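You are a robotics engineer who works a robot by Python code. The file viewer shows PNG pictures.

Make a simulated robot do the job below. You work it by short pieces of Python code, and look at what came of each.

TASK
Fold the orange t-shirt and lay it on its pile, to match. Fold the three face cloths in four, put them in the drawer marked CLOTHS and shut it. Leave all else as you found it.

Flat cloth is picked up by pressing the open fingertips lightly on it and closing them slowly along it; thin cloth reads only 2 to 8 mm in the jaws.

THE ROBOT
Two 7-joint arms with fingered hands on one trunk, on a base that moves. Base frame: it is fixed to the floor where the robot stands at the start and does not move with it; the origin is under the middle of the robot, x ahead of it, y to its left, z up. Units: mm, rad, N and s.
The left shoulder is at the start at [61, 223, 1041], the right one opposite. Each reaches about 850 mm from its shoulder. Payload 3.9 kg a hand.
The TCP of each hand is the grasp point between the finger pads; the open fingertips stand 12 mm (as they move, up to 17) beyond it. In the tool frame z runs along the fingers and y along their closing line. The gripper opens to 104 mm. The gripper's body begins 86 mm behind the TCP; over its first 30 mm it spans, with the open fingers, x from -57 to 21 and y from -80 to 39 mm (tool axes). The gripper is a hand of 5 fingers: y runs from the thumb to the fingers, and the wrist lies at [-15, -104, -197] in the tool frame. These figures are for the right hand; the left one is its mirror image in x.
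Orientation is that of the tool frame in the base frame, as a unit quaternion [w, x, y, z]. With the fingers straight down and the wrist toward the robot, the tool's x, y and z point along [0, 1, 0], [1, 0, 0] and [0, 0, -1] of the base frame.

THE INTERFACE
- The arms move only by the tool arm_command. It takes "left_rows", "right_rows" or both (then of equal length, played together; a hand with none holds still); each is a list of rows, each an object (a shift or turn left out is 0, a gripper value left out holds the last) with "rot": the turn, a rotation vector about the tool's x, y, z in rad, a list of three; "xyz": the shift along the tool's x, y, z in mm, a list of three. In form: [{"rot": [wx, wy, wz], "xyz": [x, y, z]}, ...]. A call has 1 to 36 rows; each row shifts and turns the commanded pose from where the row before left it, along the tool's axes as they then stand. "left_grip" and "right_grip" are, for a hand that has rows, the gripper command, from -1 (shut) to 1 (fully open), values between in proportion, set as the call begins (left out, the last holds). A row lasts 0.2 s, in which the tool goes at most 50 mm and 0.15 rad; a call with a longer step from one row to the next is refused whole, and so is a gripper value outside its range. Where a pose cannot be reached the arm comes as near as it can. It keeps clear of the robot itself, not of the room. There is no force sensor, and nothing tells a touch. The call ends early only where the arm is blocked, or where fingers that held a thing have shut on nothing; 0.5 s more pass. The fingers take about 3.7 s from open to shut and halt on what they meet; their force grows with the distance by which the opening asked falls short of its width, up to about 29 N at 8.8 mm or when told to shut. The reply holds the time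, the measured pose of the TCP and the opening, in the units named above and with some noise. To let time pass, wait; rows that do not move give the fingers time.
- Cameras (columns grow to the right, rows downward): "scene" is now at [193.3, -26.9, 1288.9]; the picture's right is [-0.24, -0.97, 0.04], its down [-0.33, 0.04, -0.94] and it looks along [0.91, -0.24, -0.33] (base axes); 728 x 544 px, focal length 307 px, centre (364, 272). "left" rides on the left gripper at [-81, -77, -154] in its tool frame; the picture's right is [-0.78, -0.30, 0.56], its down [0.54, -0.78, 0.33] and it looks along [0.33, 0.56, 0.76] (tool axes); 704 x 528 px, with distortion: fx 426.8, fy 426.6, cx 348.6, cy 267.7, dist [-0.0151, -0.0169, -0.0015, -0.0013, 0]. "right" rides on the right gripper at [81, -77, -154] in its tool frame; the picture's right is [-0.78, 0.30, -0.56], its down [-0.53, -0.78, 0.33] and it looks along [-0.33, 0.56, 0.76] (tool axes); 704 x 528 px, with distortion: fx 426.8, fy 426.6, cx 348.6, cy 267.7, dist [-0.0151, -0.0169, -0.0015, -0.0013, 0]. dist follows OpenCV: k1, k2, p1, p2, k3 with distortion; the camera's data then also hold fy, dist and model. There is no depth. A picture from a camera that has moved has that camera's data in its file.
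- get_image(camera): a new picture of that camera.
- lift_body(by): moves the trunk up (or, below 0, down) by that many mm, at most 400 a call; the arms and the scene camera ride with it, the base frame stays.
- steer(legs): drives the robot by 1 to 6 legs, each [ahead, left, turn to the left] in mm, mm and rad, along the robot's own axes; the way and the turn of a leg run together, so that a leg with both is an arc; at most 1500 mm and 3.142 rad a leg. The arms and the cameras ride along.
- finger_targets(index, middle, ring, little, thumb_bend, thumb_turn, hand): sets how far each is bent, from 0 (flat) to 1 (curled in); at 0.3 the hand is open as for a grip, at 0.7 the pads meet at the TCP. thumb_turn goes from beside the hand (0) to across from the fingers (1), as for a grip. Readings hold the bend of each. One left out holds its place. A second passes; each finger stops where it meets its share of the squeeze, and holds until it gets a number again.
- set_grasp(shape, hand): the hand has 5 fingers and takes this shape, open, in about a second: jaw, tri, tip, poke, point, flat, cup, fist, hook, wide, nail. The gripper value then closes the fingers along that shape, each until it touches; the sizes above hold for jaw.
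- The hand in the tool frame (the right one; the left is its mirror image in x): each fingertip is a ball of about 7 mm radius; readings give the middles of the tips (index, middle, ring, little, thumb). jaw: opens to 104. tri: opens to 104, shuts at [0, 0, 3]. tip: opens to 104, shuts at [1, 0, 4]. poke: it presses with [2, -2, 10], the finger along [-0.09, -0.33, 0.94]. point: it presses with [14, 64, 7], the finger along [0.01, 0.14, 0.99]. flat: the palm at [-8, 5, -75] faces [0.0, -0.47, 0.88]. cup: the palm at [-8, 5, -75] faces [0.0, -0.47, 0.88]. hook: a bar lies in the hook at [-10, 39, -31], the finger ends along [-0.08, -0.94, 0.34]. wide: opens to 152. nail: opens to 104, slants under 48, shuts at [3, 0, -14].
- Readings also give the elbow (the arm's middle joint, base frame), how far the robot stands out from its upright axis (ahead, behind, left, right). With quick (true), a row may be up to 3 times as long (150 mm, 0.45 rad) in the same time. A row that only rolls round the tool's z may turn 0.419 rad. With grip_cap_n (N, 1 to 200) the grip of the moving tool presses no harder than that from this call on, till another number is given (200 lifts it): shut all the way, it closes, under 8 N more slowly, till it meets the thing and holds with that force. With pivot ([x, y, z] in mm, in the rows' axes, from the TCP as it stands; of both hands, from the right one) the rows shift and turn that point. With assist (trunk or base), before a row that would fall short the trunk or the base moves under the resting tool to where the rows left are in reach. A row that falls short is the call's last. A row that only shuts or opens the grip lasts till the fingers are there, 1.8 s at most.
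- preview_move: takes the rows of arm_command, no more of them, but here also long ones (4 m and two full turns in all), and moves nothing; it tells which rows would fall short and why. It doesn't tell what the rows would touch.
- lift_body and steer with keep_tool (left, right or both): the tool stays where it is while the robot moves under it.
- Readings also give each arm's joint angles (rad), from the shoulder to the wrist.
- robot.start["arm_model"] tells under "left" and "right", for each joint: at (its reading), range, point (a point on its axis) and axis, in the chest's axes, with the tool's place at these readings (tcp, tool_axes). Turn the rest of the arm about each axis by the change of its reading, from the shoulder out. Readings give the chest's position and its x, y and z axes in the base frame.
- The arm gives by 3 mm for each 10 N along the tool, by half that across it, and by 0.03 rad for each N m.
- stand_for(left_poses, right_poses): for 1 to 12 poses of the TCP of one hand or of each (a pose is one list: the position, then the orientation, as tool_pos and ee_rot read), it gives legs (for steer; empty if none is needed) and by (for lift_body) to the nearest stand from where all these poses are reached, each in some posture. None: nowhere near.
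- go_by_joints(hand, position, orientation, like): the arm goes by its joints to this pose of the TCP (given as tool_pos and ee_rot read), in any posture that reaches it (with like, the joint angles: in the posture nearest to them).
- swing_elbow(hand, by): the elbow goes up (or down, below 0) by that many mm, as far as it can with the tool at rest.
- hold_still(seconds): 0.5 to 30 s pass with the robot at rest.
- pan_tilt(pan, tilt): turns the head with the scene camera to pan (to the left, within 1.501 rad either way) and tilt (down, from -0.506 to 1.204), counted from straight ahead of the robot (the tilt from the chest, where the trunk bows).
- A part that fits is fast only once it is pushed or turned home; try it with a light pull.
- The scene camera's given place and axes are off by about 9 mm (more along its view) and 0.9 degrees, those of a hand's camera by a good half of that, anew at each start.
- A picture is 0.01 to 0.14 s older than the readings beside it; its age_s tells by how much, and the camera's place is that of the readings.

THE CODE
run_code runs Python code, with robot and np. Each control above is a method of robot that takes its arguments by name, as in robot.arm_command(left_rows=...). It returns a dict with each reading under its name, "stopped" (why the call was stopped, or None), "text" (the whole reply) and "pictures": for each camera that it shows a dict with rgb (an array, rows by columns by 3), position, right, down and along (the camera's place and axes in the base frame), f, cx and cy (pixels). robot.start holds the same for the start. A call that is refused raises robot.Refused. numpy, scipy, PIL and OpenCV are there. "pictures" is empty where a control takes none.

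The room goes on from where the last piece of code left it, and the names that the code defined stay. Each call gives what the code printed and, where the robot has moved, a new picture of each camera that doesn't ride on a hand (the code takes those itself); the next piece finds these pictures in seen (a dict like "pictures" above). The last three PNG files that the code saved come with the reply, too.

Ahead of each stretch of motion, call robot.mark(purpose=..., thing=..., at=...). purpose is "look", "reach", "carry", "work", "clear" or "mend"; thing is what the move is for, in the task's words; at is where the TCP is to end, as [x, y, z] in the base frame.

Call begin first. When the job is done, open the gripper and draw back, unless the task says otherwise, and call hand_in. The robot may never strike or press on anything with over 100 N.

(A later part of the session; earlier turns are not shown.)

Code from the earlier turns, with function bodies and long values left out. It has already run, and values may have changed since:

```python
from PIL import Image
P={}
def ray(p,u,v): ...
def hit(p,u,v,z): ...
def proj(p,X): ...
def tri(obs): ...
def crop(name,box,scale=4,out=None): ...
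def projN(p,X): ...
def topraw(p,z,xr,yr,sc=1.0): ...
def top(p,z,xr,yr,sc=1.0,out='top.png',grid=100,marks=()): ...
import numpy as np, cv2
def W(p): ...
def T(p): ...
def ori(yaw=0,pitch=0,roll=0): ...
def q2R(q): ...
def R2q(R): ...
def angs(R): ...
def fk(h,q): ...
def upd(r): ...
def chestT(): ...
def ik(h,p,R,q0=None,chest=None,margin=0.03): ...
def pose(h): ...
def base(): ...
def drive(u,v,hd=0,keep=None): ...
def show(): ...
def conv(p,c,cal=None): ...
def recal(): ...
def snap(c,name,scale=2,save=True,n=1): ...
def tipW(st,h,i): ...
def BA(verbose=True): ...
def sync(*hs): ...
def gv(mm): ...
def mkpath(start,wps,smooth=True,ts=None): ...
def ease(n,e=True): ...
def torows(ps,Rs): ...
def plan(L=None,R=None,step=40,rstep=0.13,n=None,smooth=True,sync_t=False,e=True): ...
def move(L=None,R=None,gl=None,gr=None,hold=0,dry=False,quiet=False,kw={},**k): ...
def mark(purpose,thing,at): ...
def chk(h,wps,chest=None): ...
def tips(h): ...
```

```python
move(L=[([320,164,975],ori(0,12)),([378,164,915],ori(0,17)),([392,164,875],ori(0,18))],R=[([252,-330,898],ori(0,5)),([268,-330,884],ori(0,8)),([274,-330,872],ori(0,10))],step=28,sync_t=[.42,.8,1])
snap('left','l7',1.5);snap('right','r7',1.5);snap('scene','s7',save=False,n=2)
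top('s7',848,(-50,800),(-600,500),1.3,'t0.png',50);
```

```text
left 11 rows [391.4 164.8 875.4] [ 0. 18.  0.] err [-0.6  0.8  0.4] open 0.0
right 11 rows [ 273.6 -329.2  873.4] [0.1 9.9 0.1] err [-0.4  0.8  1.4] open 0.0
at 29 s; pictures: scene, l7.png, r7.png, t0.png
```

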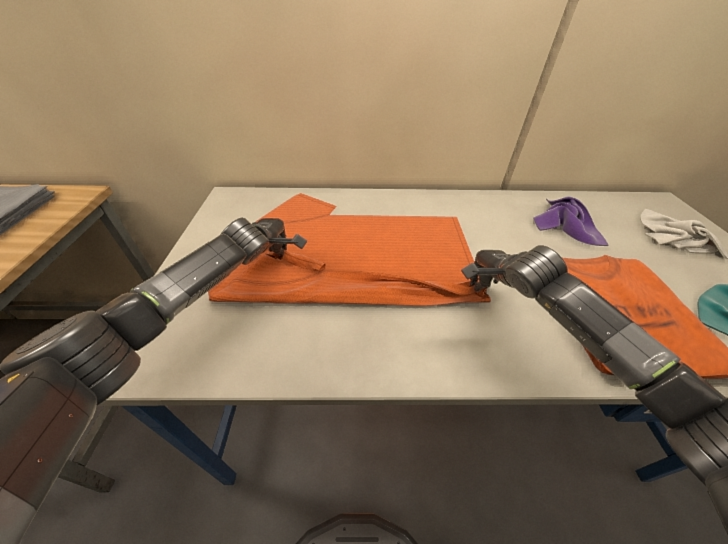

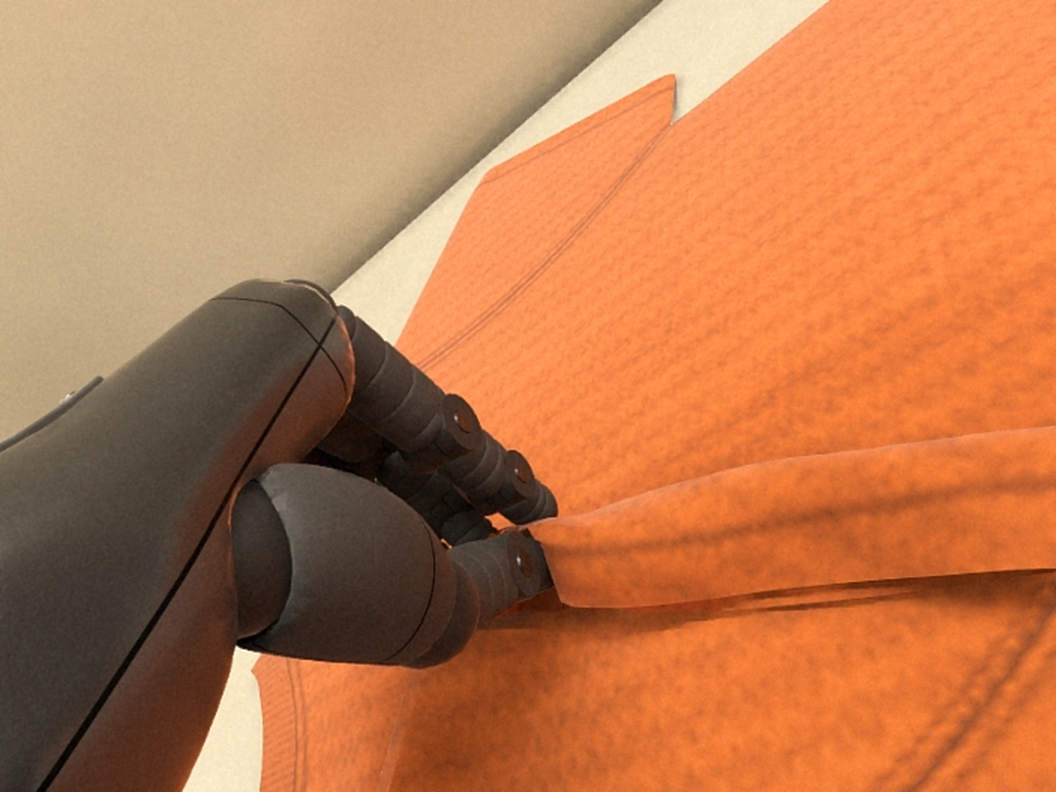

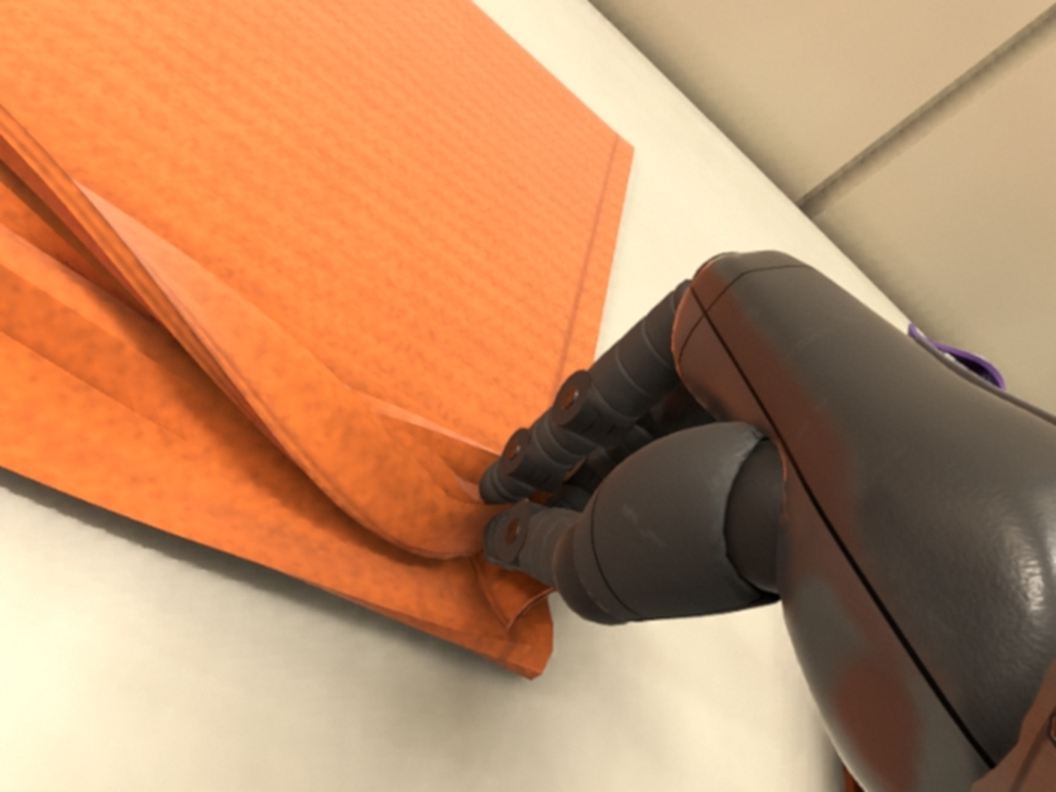

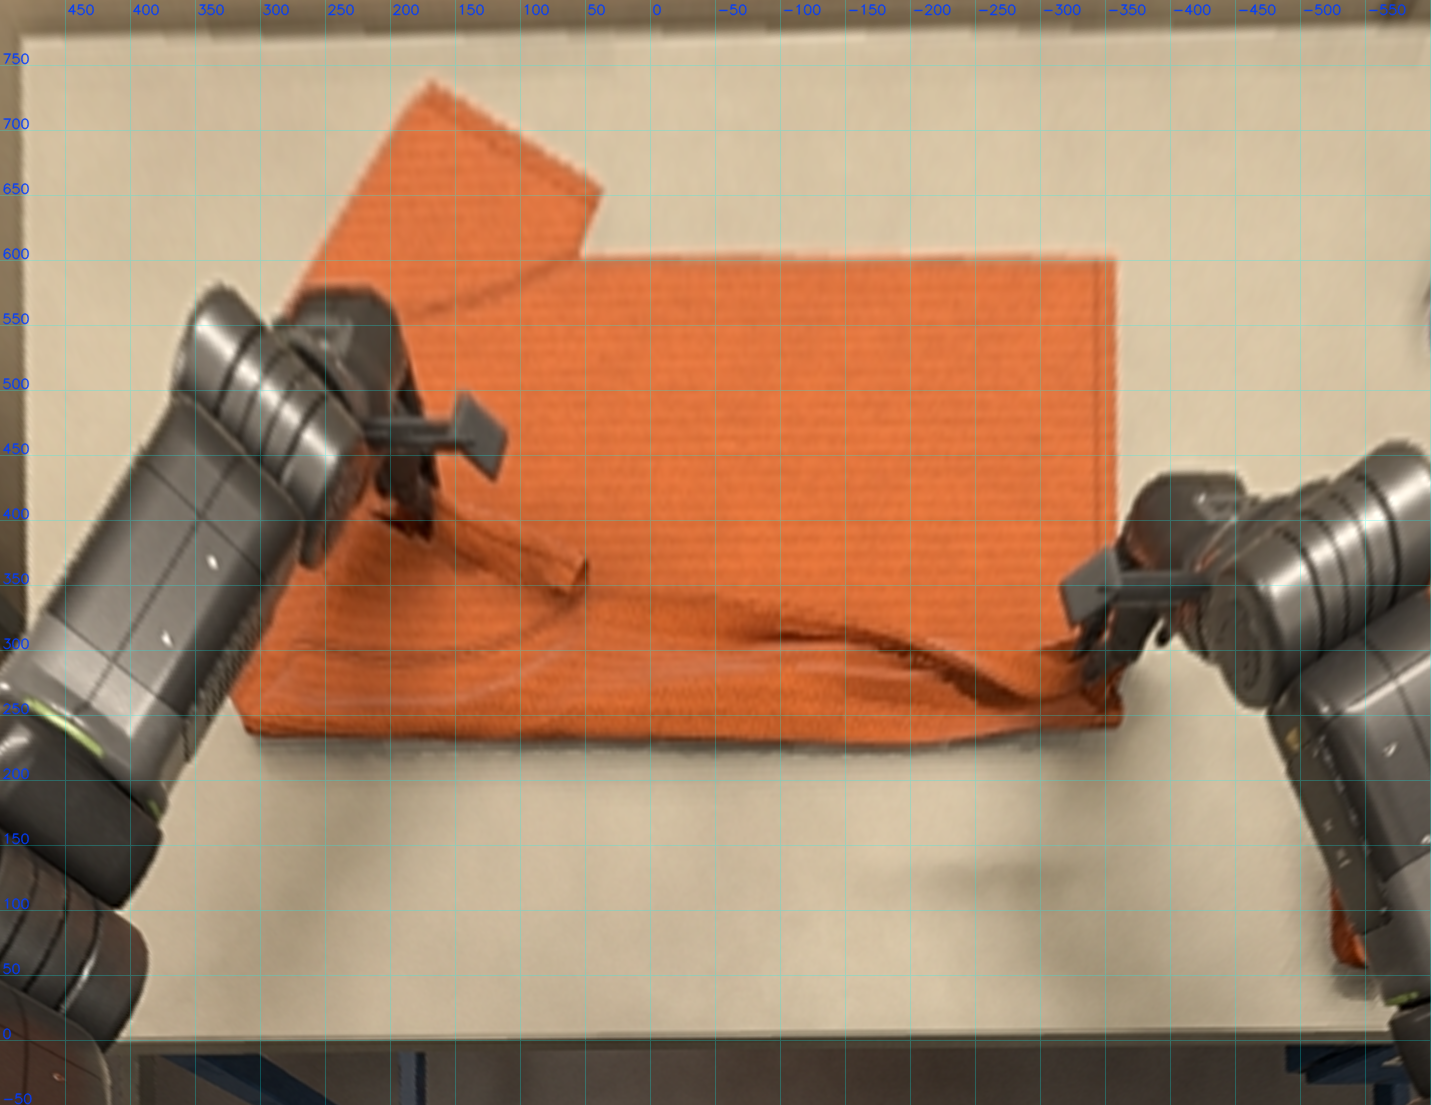

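```python
mark('clear','orange t-shirt: let go of the near side',[420,164,930])
move(L=[([400,164,877],ori(0,19))],R=[([284,-330,873],ori(0,10))],gl=34,gr=34,n=5)
snap('left','l7',1.);snap('right','r7',1.)
move(L=[([436,164,882],ori(0,26)),([436,164,940],ori(0,24))],R=[([325,-330,874],ori(0,10)),([350,-330,940],ori(0,10))],step=22,sync_t=True)
snap('left','l8',1.);snap('right','r8',1.);snap('scene','s8',save=False,n=2)
Image.fromarray(np.vstack([np.hstack([P['l7']['rgb'],P['r7']['rgb']]),np.hstack([P['l8']['rgb'],P['r8']['rgb']])])).save('m.png')
top('s8',848,(-50,800),(-600,500),1.3,'t0.png',50);
```

```text
left 5 rows [398.6 164.9 877.6] [-0.1 18.8  0.1] err [-1.4  0.9  0.6] open 34.6
right 5 rows [ 283.5 -329.6  874. ] [0.1 9.9 0.1] err [-0.5  0.4  1. ] open 34.9
left 10 rows [435.5 164.7 940.1] [-0.1 24.2  0.2] err [-0.5  0.7  0.1] open 34.6
right 10 rows [ 348.9 -329.9  941.4] [0.2 9.7 0.1] err [-1.1  0.1  1.4] open 34.9
at 33 s; pictures: scene, r8.png, m.png, t0.png
```

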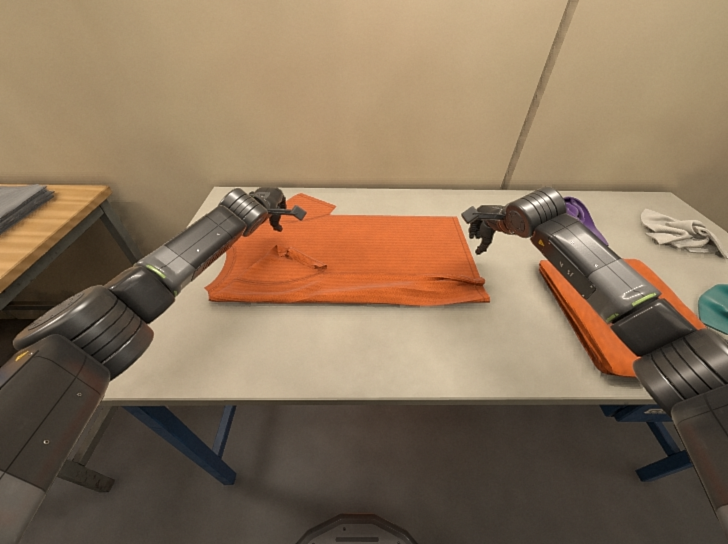

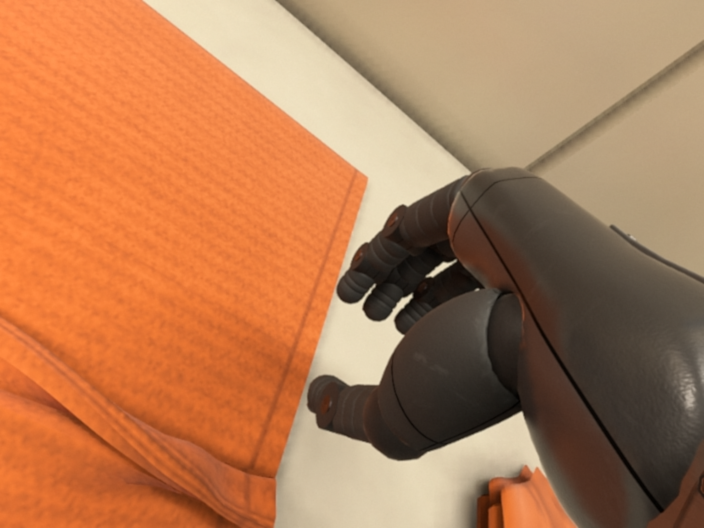

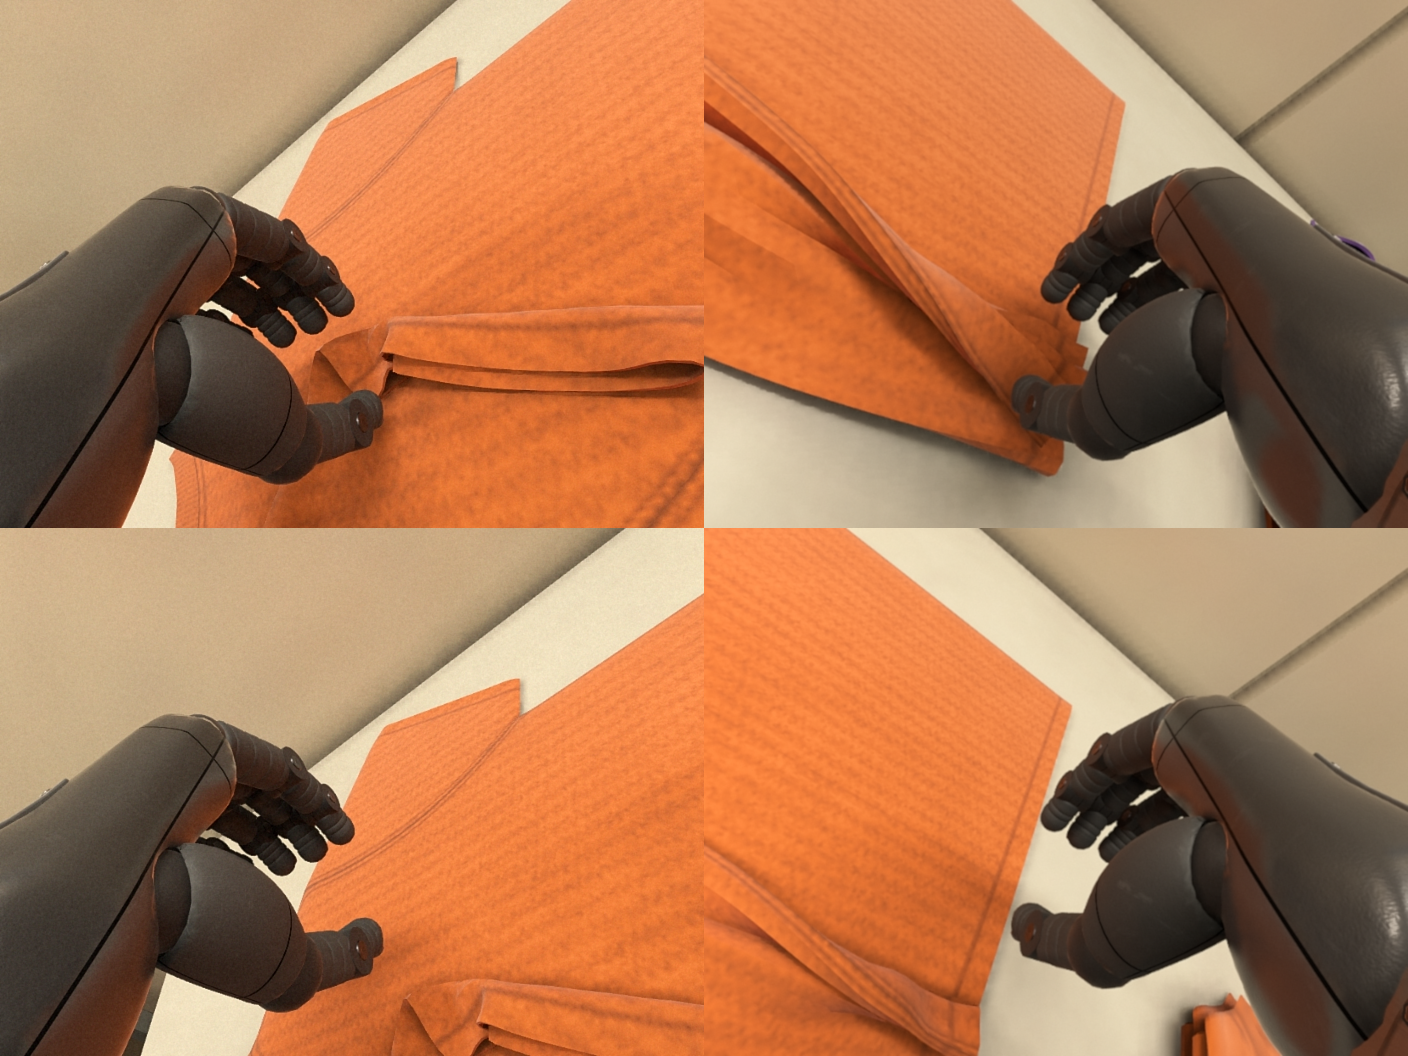

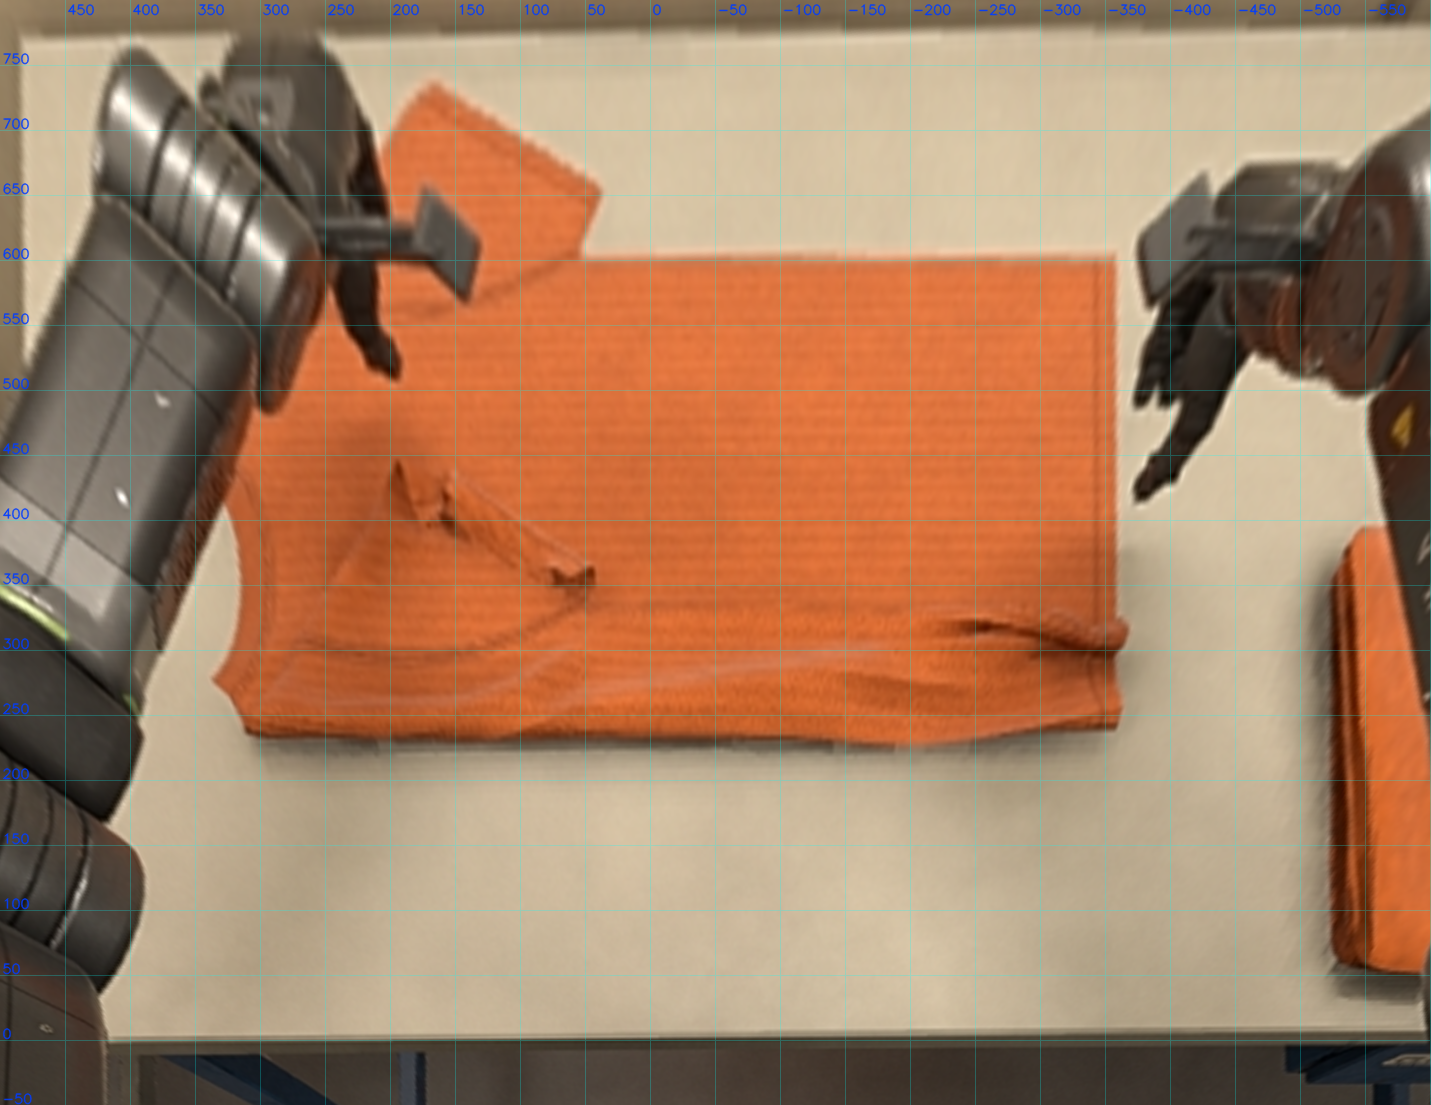

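```python
mark('reach','orange t-shirt, folded near edge',[268,220,855])
move(L=[([300,210,915],ori(0,5)),([268,220,875],ori(0,1)),([268,220,852],ori(0,1))],R=[([290,-290,915],ori(0,4)),([272,-275,875],ori(0,1)),([272,-275,852],ori(0,1))],step=30,sync_t=[.5,.8,1])
mark('work','orange t-shirt: slide it within reach',[98,220,855])
move(L=[([223,220,852],)],R=[([227,-275,852],)],step=16)
snap('scene','s8',save=False,n=2)
top('s8',848,(-50,800),(-600,500),1.1,'t0.png',50);
```

```text
left 14 rows [266.3 221.4 855.9] [-0.   1.   0.1] err [-1.7  1.4  3.9] open 34.8
right 14 rows [ 271.7 -274.   856.4] [-0.   1.6 -0.3] err [-0.3  1.   4.4] open 34.9
left 3 rows [223.1 221.  856.3] [-0.2  1.2 -0. ] err [0.1 1.  4.3] open 31.2
right 3 rows [ 227.3 -274.2  857.1] [-0.1  1.8 -0.2] err [0.3 0.8 5.1] open 32.7
at 37 s; pictures: scene, t0.png
```

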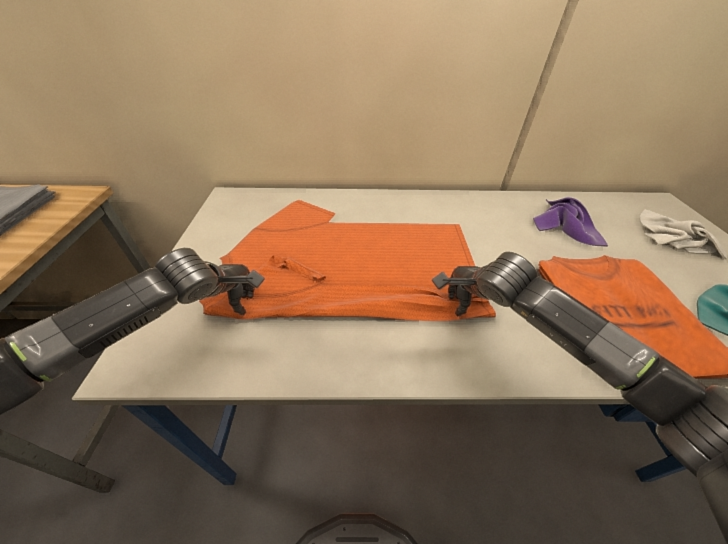

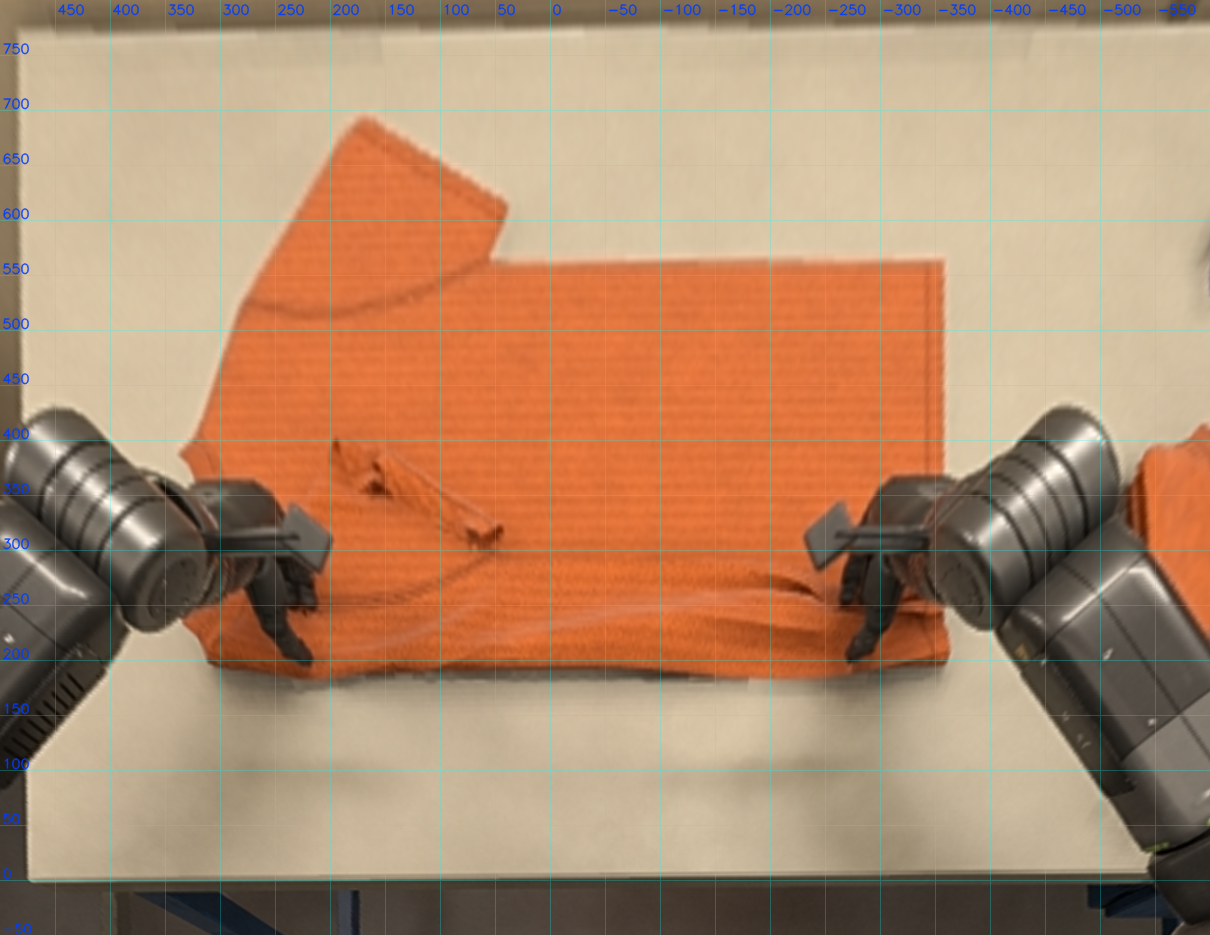

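```python
move(L=[([93,220,853],)],R=[([97,-275,853],)],step=22)
mark('reach','orange t-shirt, far sleeve and hem corner',[525,164,855])
move(L=[([100,220,885],ori(0,1)),([330,170,930],ori(0,5))],R=[([104,-275,885],ori(0,1)),([225,-328,930],ori(0,1))],gl=30,gr=30,step=42,sync_t=[.2,1])
r=drive(-185,-60); sync()
r=upd(robot.pan_tilt(pan=0,tilt=0.95)); show()
snap('scene','s9',n=2)
top('s9',846,(-50,800),(-600,500),1.3,'t0.png',50);
```

```text
left 7 rows [ 91.5 221.3 856.1] [-0.   1.1 -0. ] err [-1.5  1.3  3.1] open 35.9
right 7 rows [  95.9 -274.2  856.4] [-0.   1.6 -0.3] err [-1.1  0.8  3.4] open 35.9
left 13 rows [328.8 171.1 930.5] [-0.   5.  -0.2] err [-1.2  1.1  0.5] open 29.5
right 13 rows [ 223.6 -327.4  931.5] [-0.   1.2 -0.2] err [-1.4  0.6  1.5] open 29.8
base [-178.1  -61.     0.1] None
left [489.  160.  930.5] [ 0.1  5.  -0.2] open 29.5 q [1.18, 0.56, -1.11, 1.24, 0.74, -1.06, 0.67] elb [ 102.3  323.3 1097. ]
right [ 385.4 -339.1  930.9] [ 0.   1.2 -0.2] open 29.8 q [0.92, 0.84, -0.85, 1.69, -2.39, 1.25, -2.48] elb [  26.1 -517.  1069. ]
base [-178.2  -61.     0.1] chest [-201.1  -61.1 1202.1] pitch 1.4 trunk [-316.0, 75.0] t 45.5 None
at 46 s; pictures: scene, s9.png, t0.png
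```

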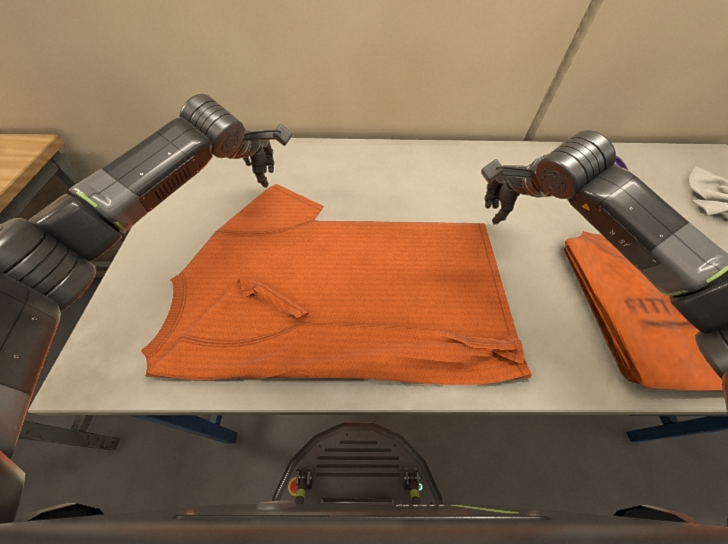

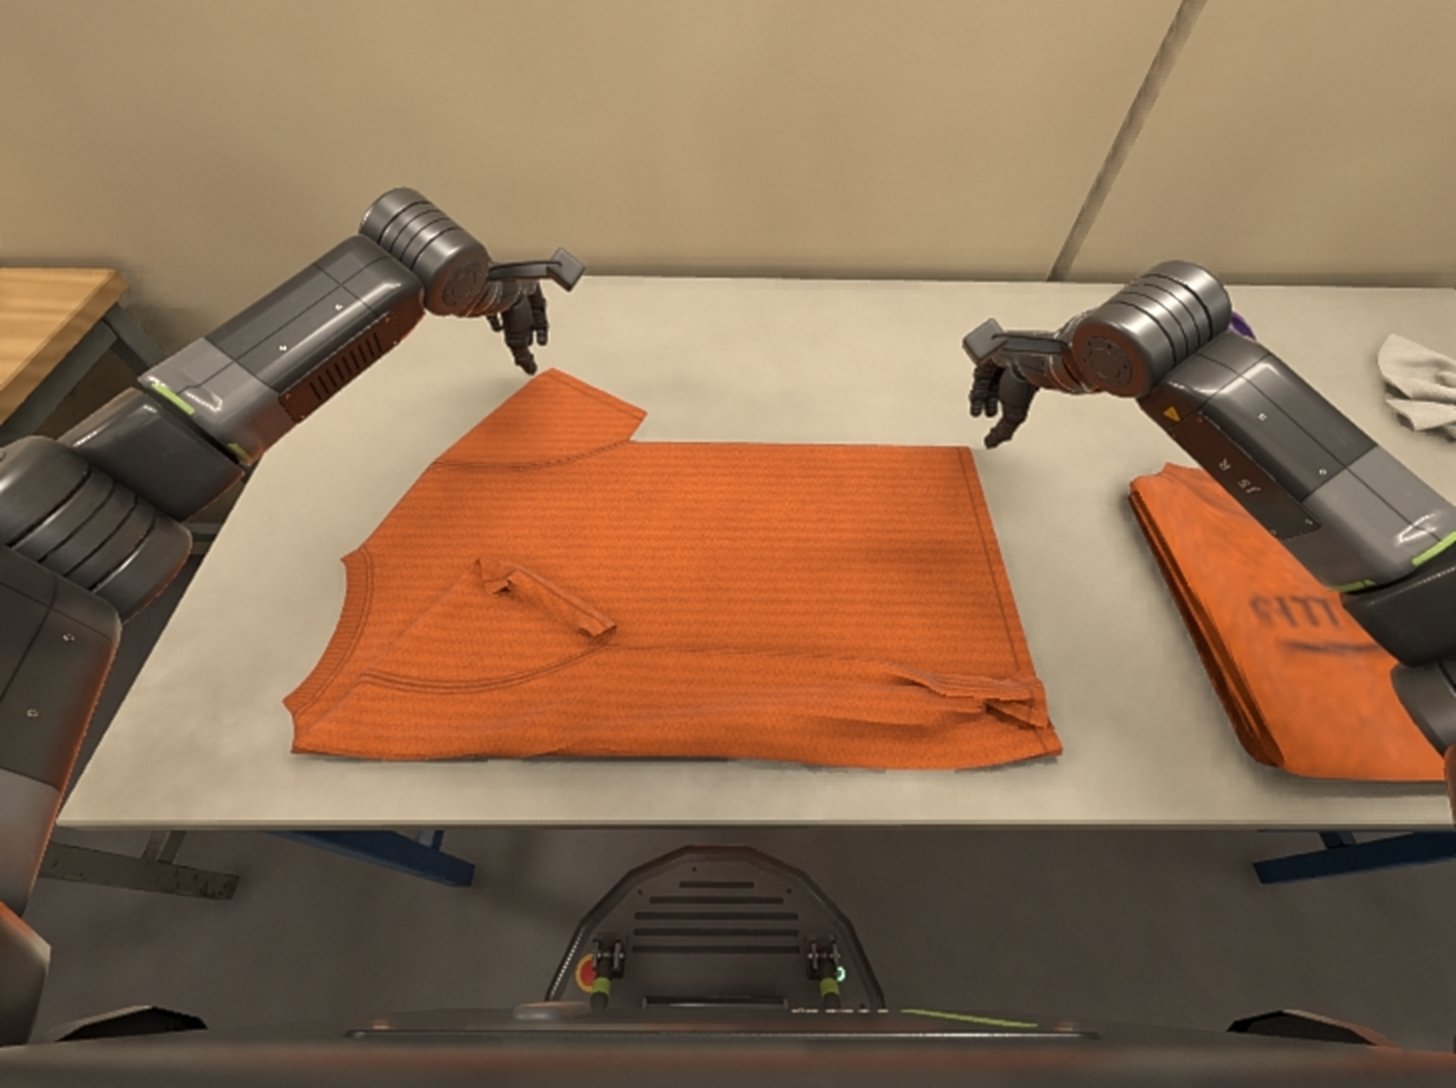

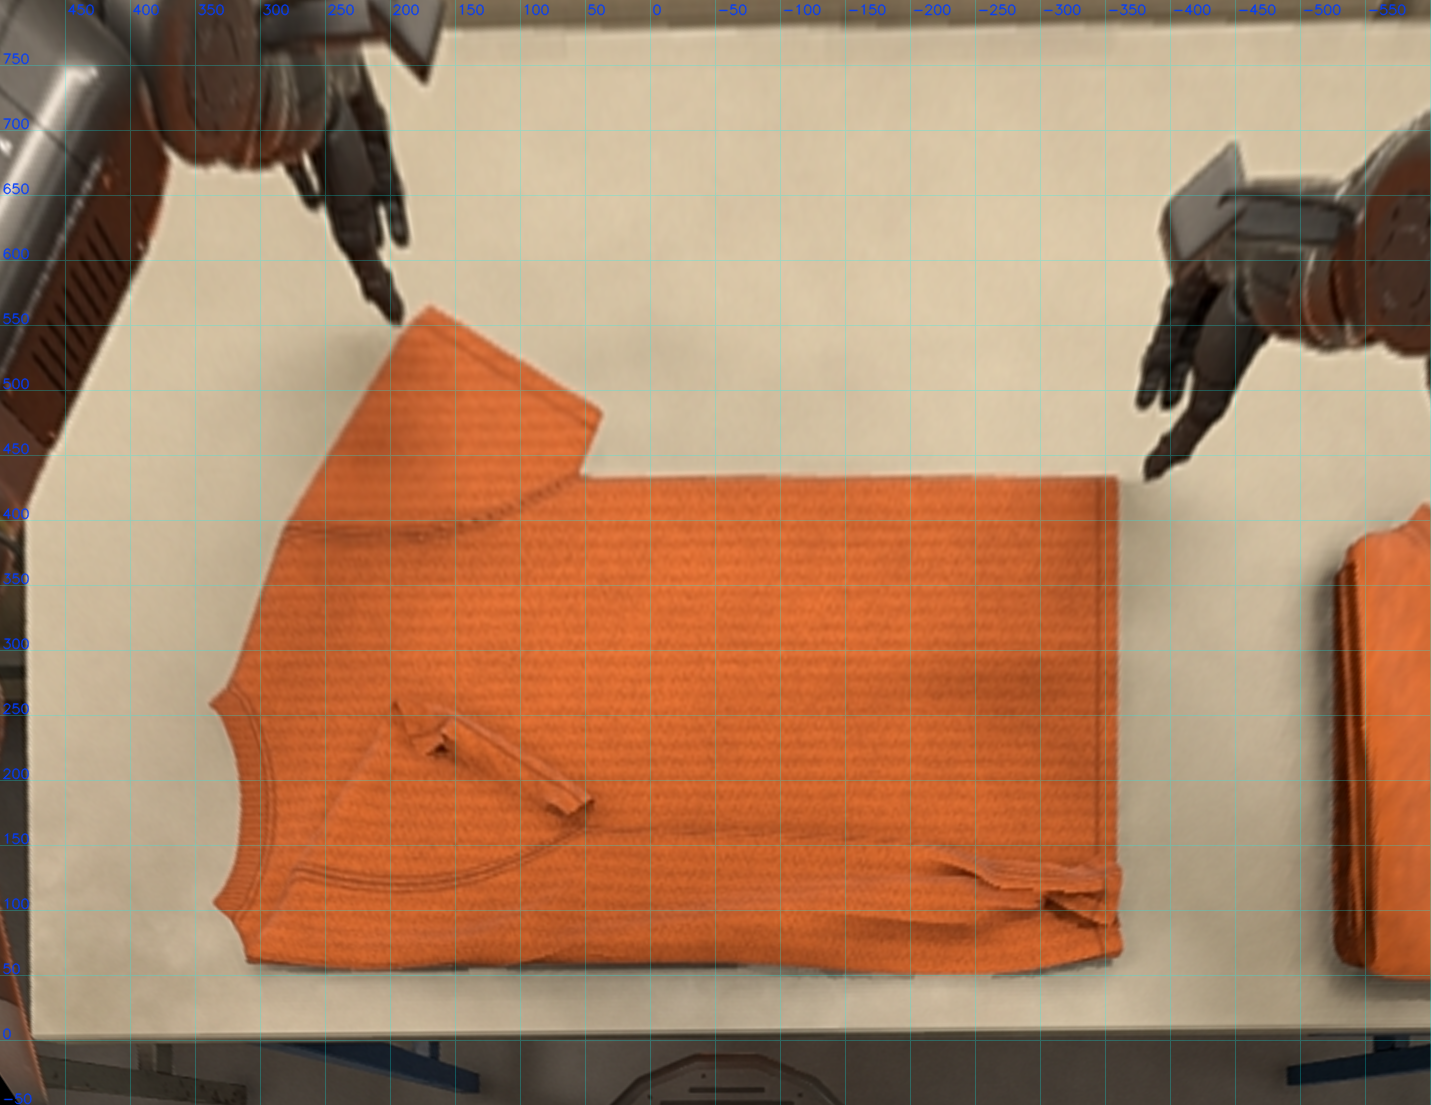

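```python
move(L=[([535,163,880],ori(0,1)),([535,163,850.5],ori(0,1))],R=[([411,-332,880],ori(0,1)),([411,-332,850.5],ori(0,1))],step=22,sync_t=[.6,1])
snap('left','l7',save=False);snap('right','r7',save=False)
mark('work','orange t-shirt: pinch the far side',[520,163,853])
move(L=[([521,163,850.5],)],R=[([397,-332,850.5],)],gl=0,gr=0,n=5,e=False,hold=2)
snap('left','l8',save=False);snap('right','r8',save=False)
def mont(*rows,out='m.png'): Image.fromarray(np.vstack([np.hstack([P[n]['rgb'] for n in r_]) for r_ in rows])).save(out)
mont(('l7','r7'),('l8','r8'))
```

```text
left 8 rows [535.4 162.8 853.5] [-0.   1.2 -0. ] err [ 0.4 -0.2  3. ] open 30.0
right 8 rows [ 410.8 -331.8  853.5] [ 0.1  1.  -0.1] err [-0.2  0.2  3. ] open 30.3
left 7 rows [521.7 162.6 853.4] [-0.   1.3  0.1] err [ 0.7 -0.4  2.9] open 0.0
right 7 rows [ 397.7 -331.9  854.3] [ 0.   1.1 -0.1] err [0.7 0.1 3.8] open 0.0
at 50 s; pictures: scene, m.png
```

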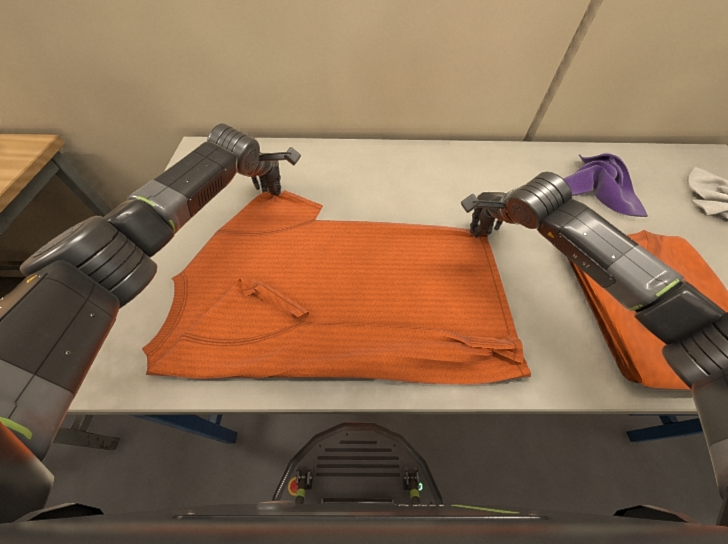

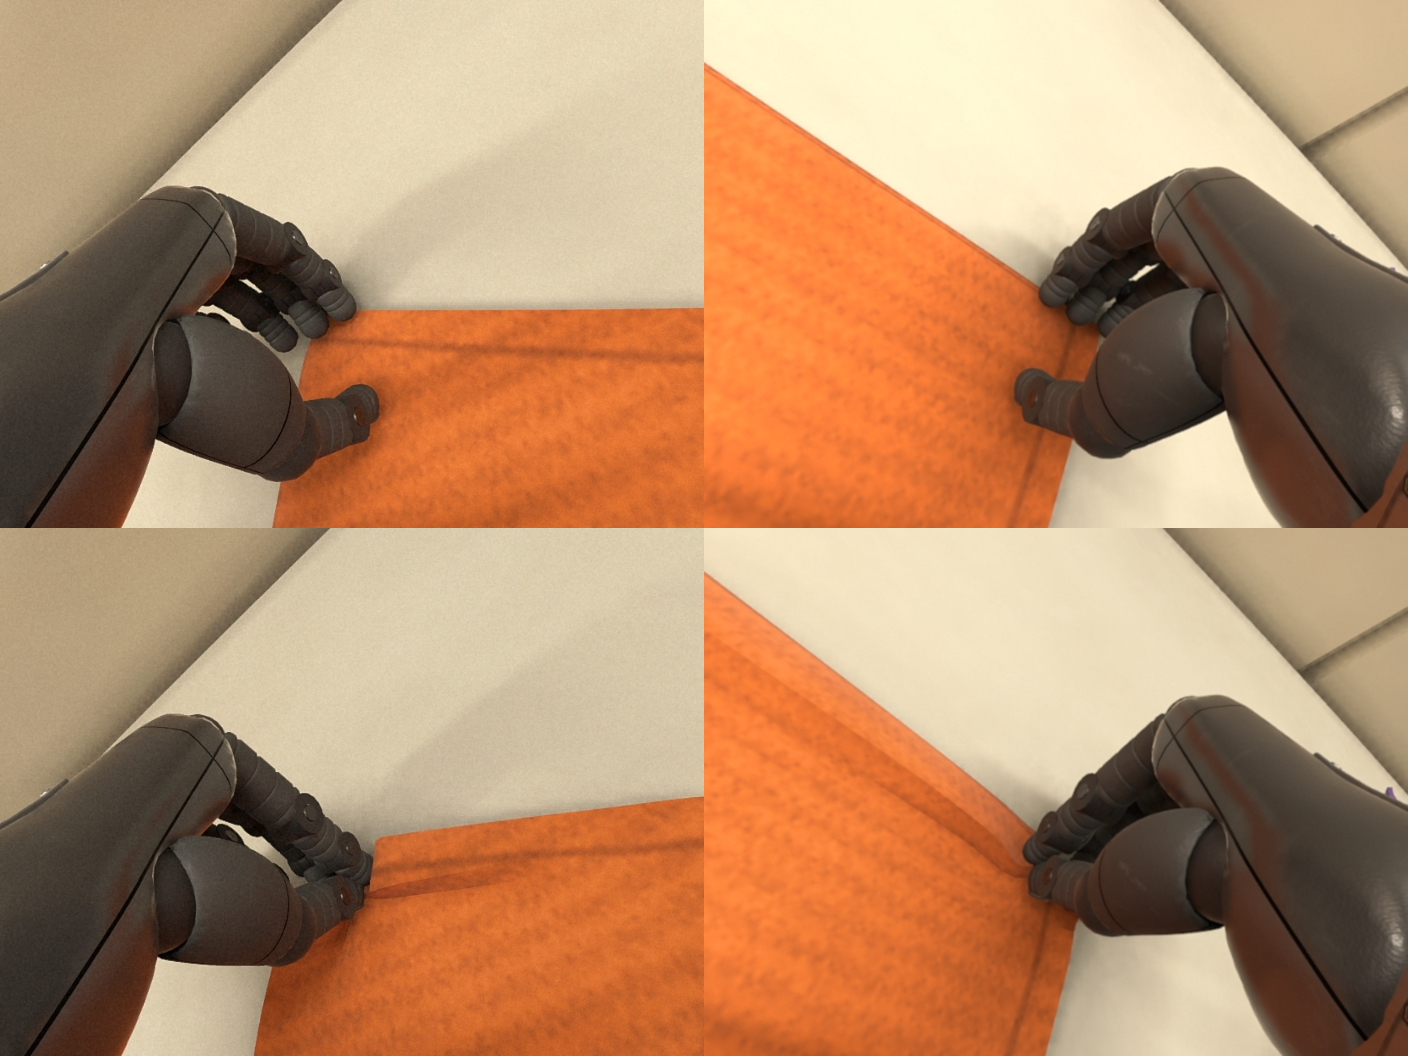

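```python
mark('work','orange t-shirt: fold the far side in',[175,163,878])
move(L=[([508,163,898],ori(0,1)),([445,163,975],ori(0,0)),([345,163,1008],ori(0,-3)),([248,163,975],ori(0,-8)),([190,163,915],ori(0,-12)),([175,163,878],ori(0,-14))],
     R=[([393,-332,872],ori(0,1)),([376,-332,896],ori(0,0)),([347,-332,906],ori(0,-3)),([320,-332,899],ori(0,-8)),([303,-332,884],ori(0,-12)),([297,-332,871],ori(0,-14))],step=32,sync_t=[.1,.3,.5,.72,.9,1])
snap('left','l7',save=False);snap('right','r7',save=False);mont(('l7','r7'))
snap('scene','s9',save=False,n=2)
top('s9',848,(-50,600),(-600,500),1.3,'t0.png',50);
```

```text
left 20 rows [175.1 162.5 877.8] [  0.2 -13.8   0.1] err [ 0.1 -0.5 -0.2] open 0.0
right 20 rows [ 296.3 -331.3  871.7] [ -0.  -13.9   0.1] err [-0.7  0.7  0.7] open 0.0
at 55 s; pictures: scene, m.png, t0.png
```

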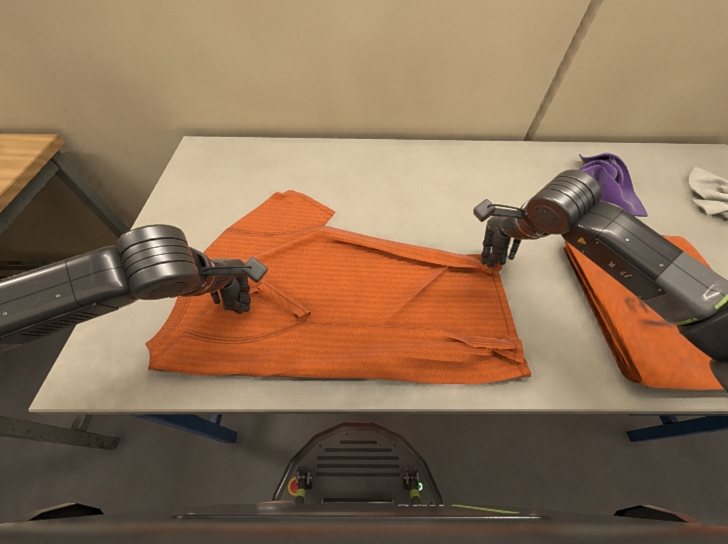

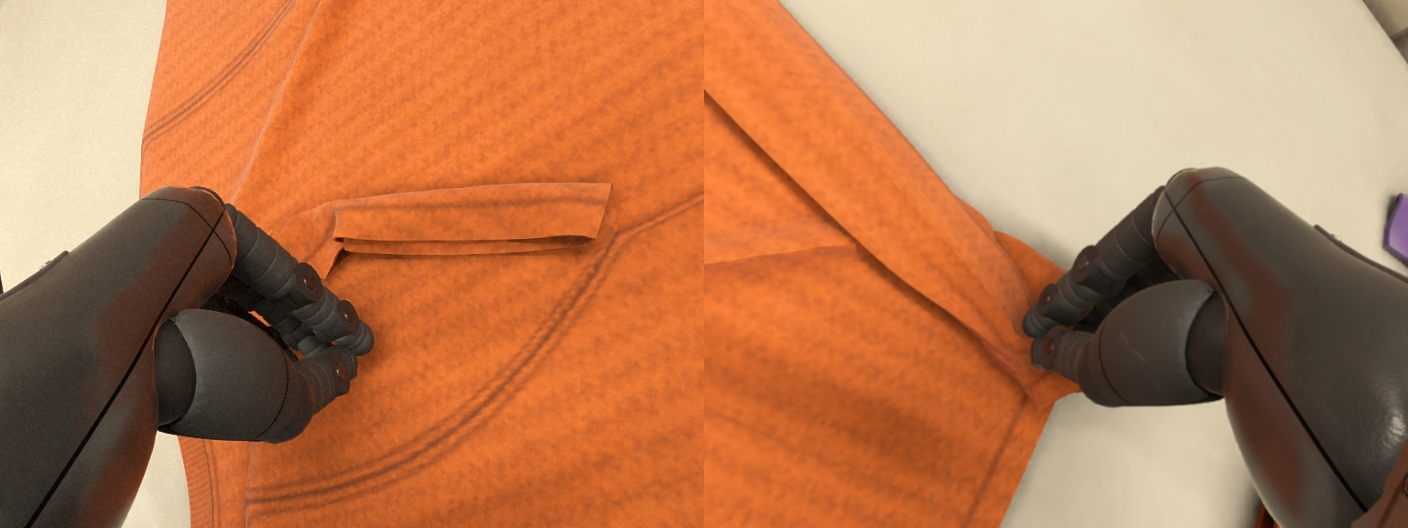

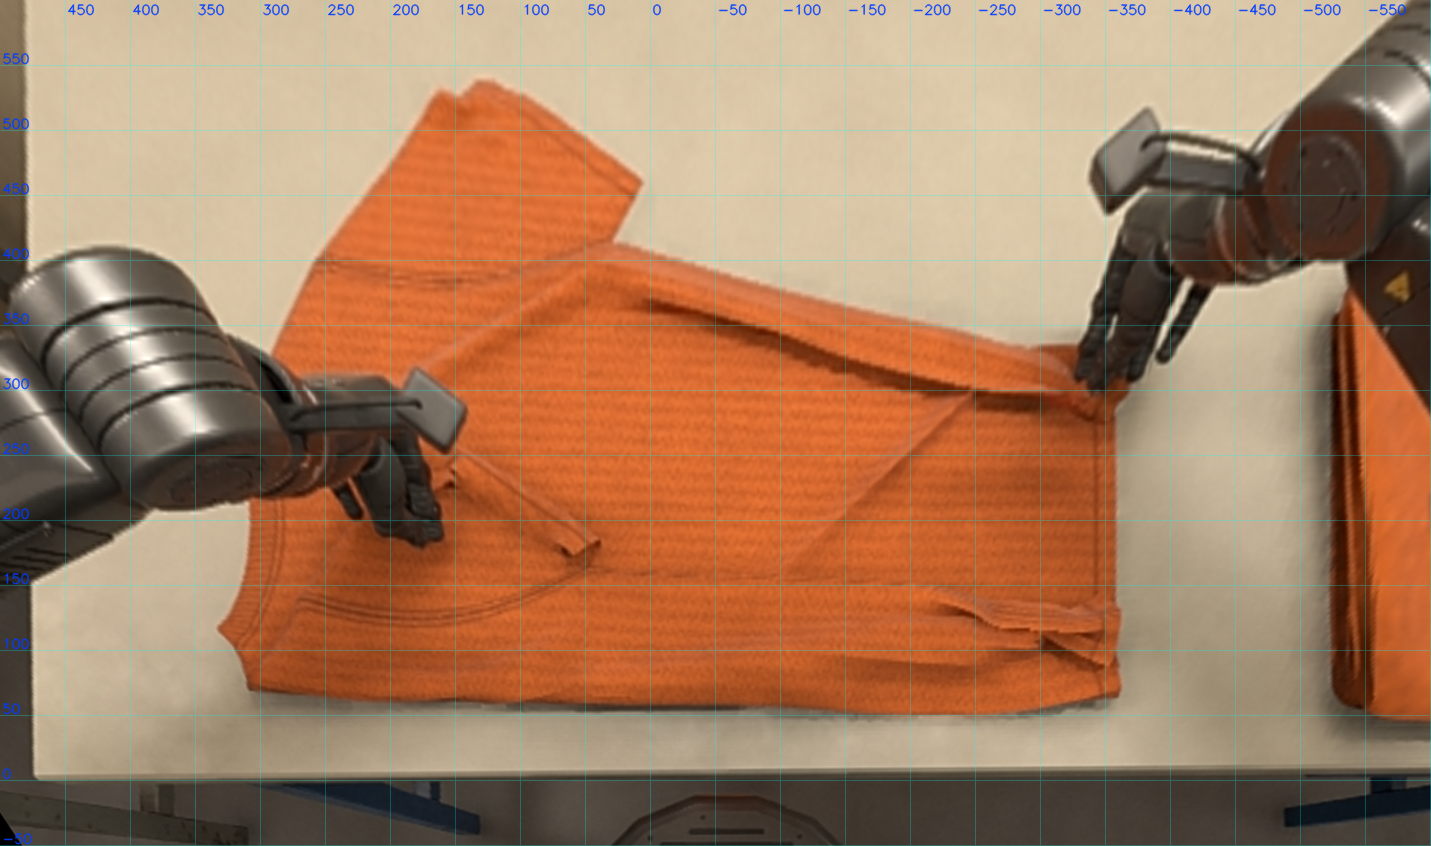

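```python
mark('mend','orange t-shirt: grip the far sleeve again',[478,152,853])
move(L=[([215,163,915],ori(0,-10)),([440,154,915],ori(0,1)),([492,152,885],ori(0,1)),([492,152,850],ori(0,1))],gl=46,step=40,sync_t=[.15,.65,.85,1])
snap('left','l7',save=False)
move(L=[([472,152,850],)],gl=0,n=8,e=False,hold=2)
snap('left','l8',save=False)
move(L=[([462,156,895],ori(0,1)),([415,162,955],ori(0,0))],step=25)
snap('left','l9',save=False);snap('right','r9',save=False);mont(('l7','l8'),('l9','r9'))
```

```text
left 15 rows [493.4 150.6 853.5] [ 0.1  1.1 -0.1] err [ 1.4 -1.4  3.5] open 46.0
left 10 rows [474.1 150.2 853.7] [ 0.   1.1 -0.1] err [ 2.1 -1.8  3.7] open 0.0
left 7 rows [416.  161.6 954.8] [0.3 0.3 0. ] err [ 1.  -0.4 -0.2] open 0.0
at 63 s; pictures: scene, m.png
```

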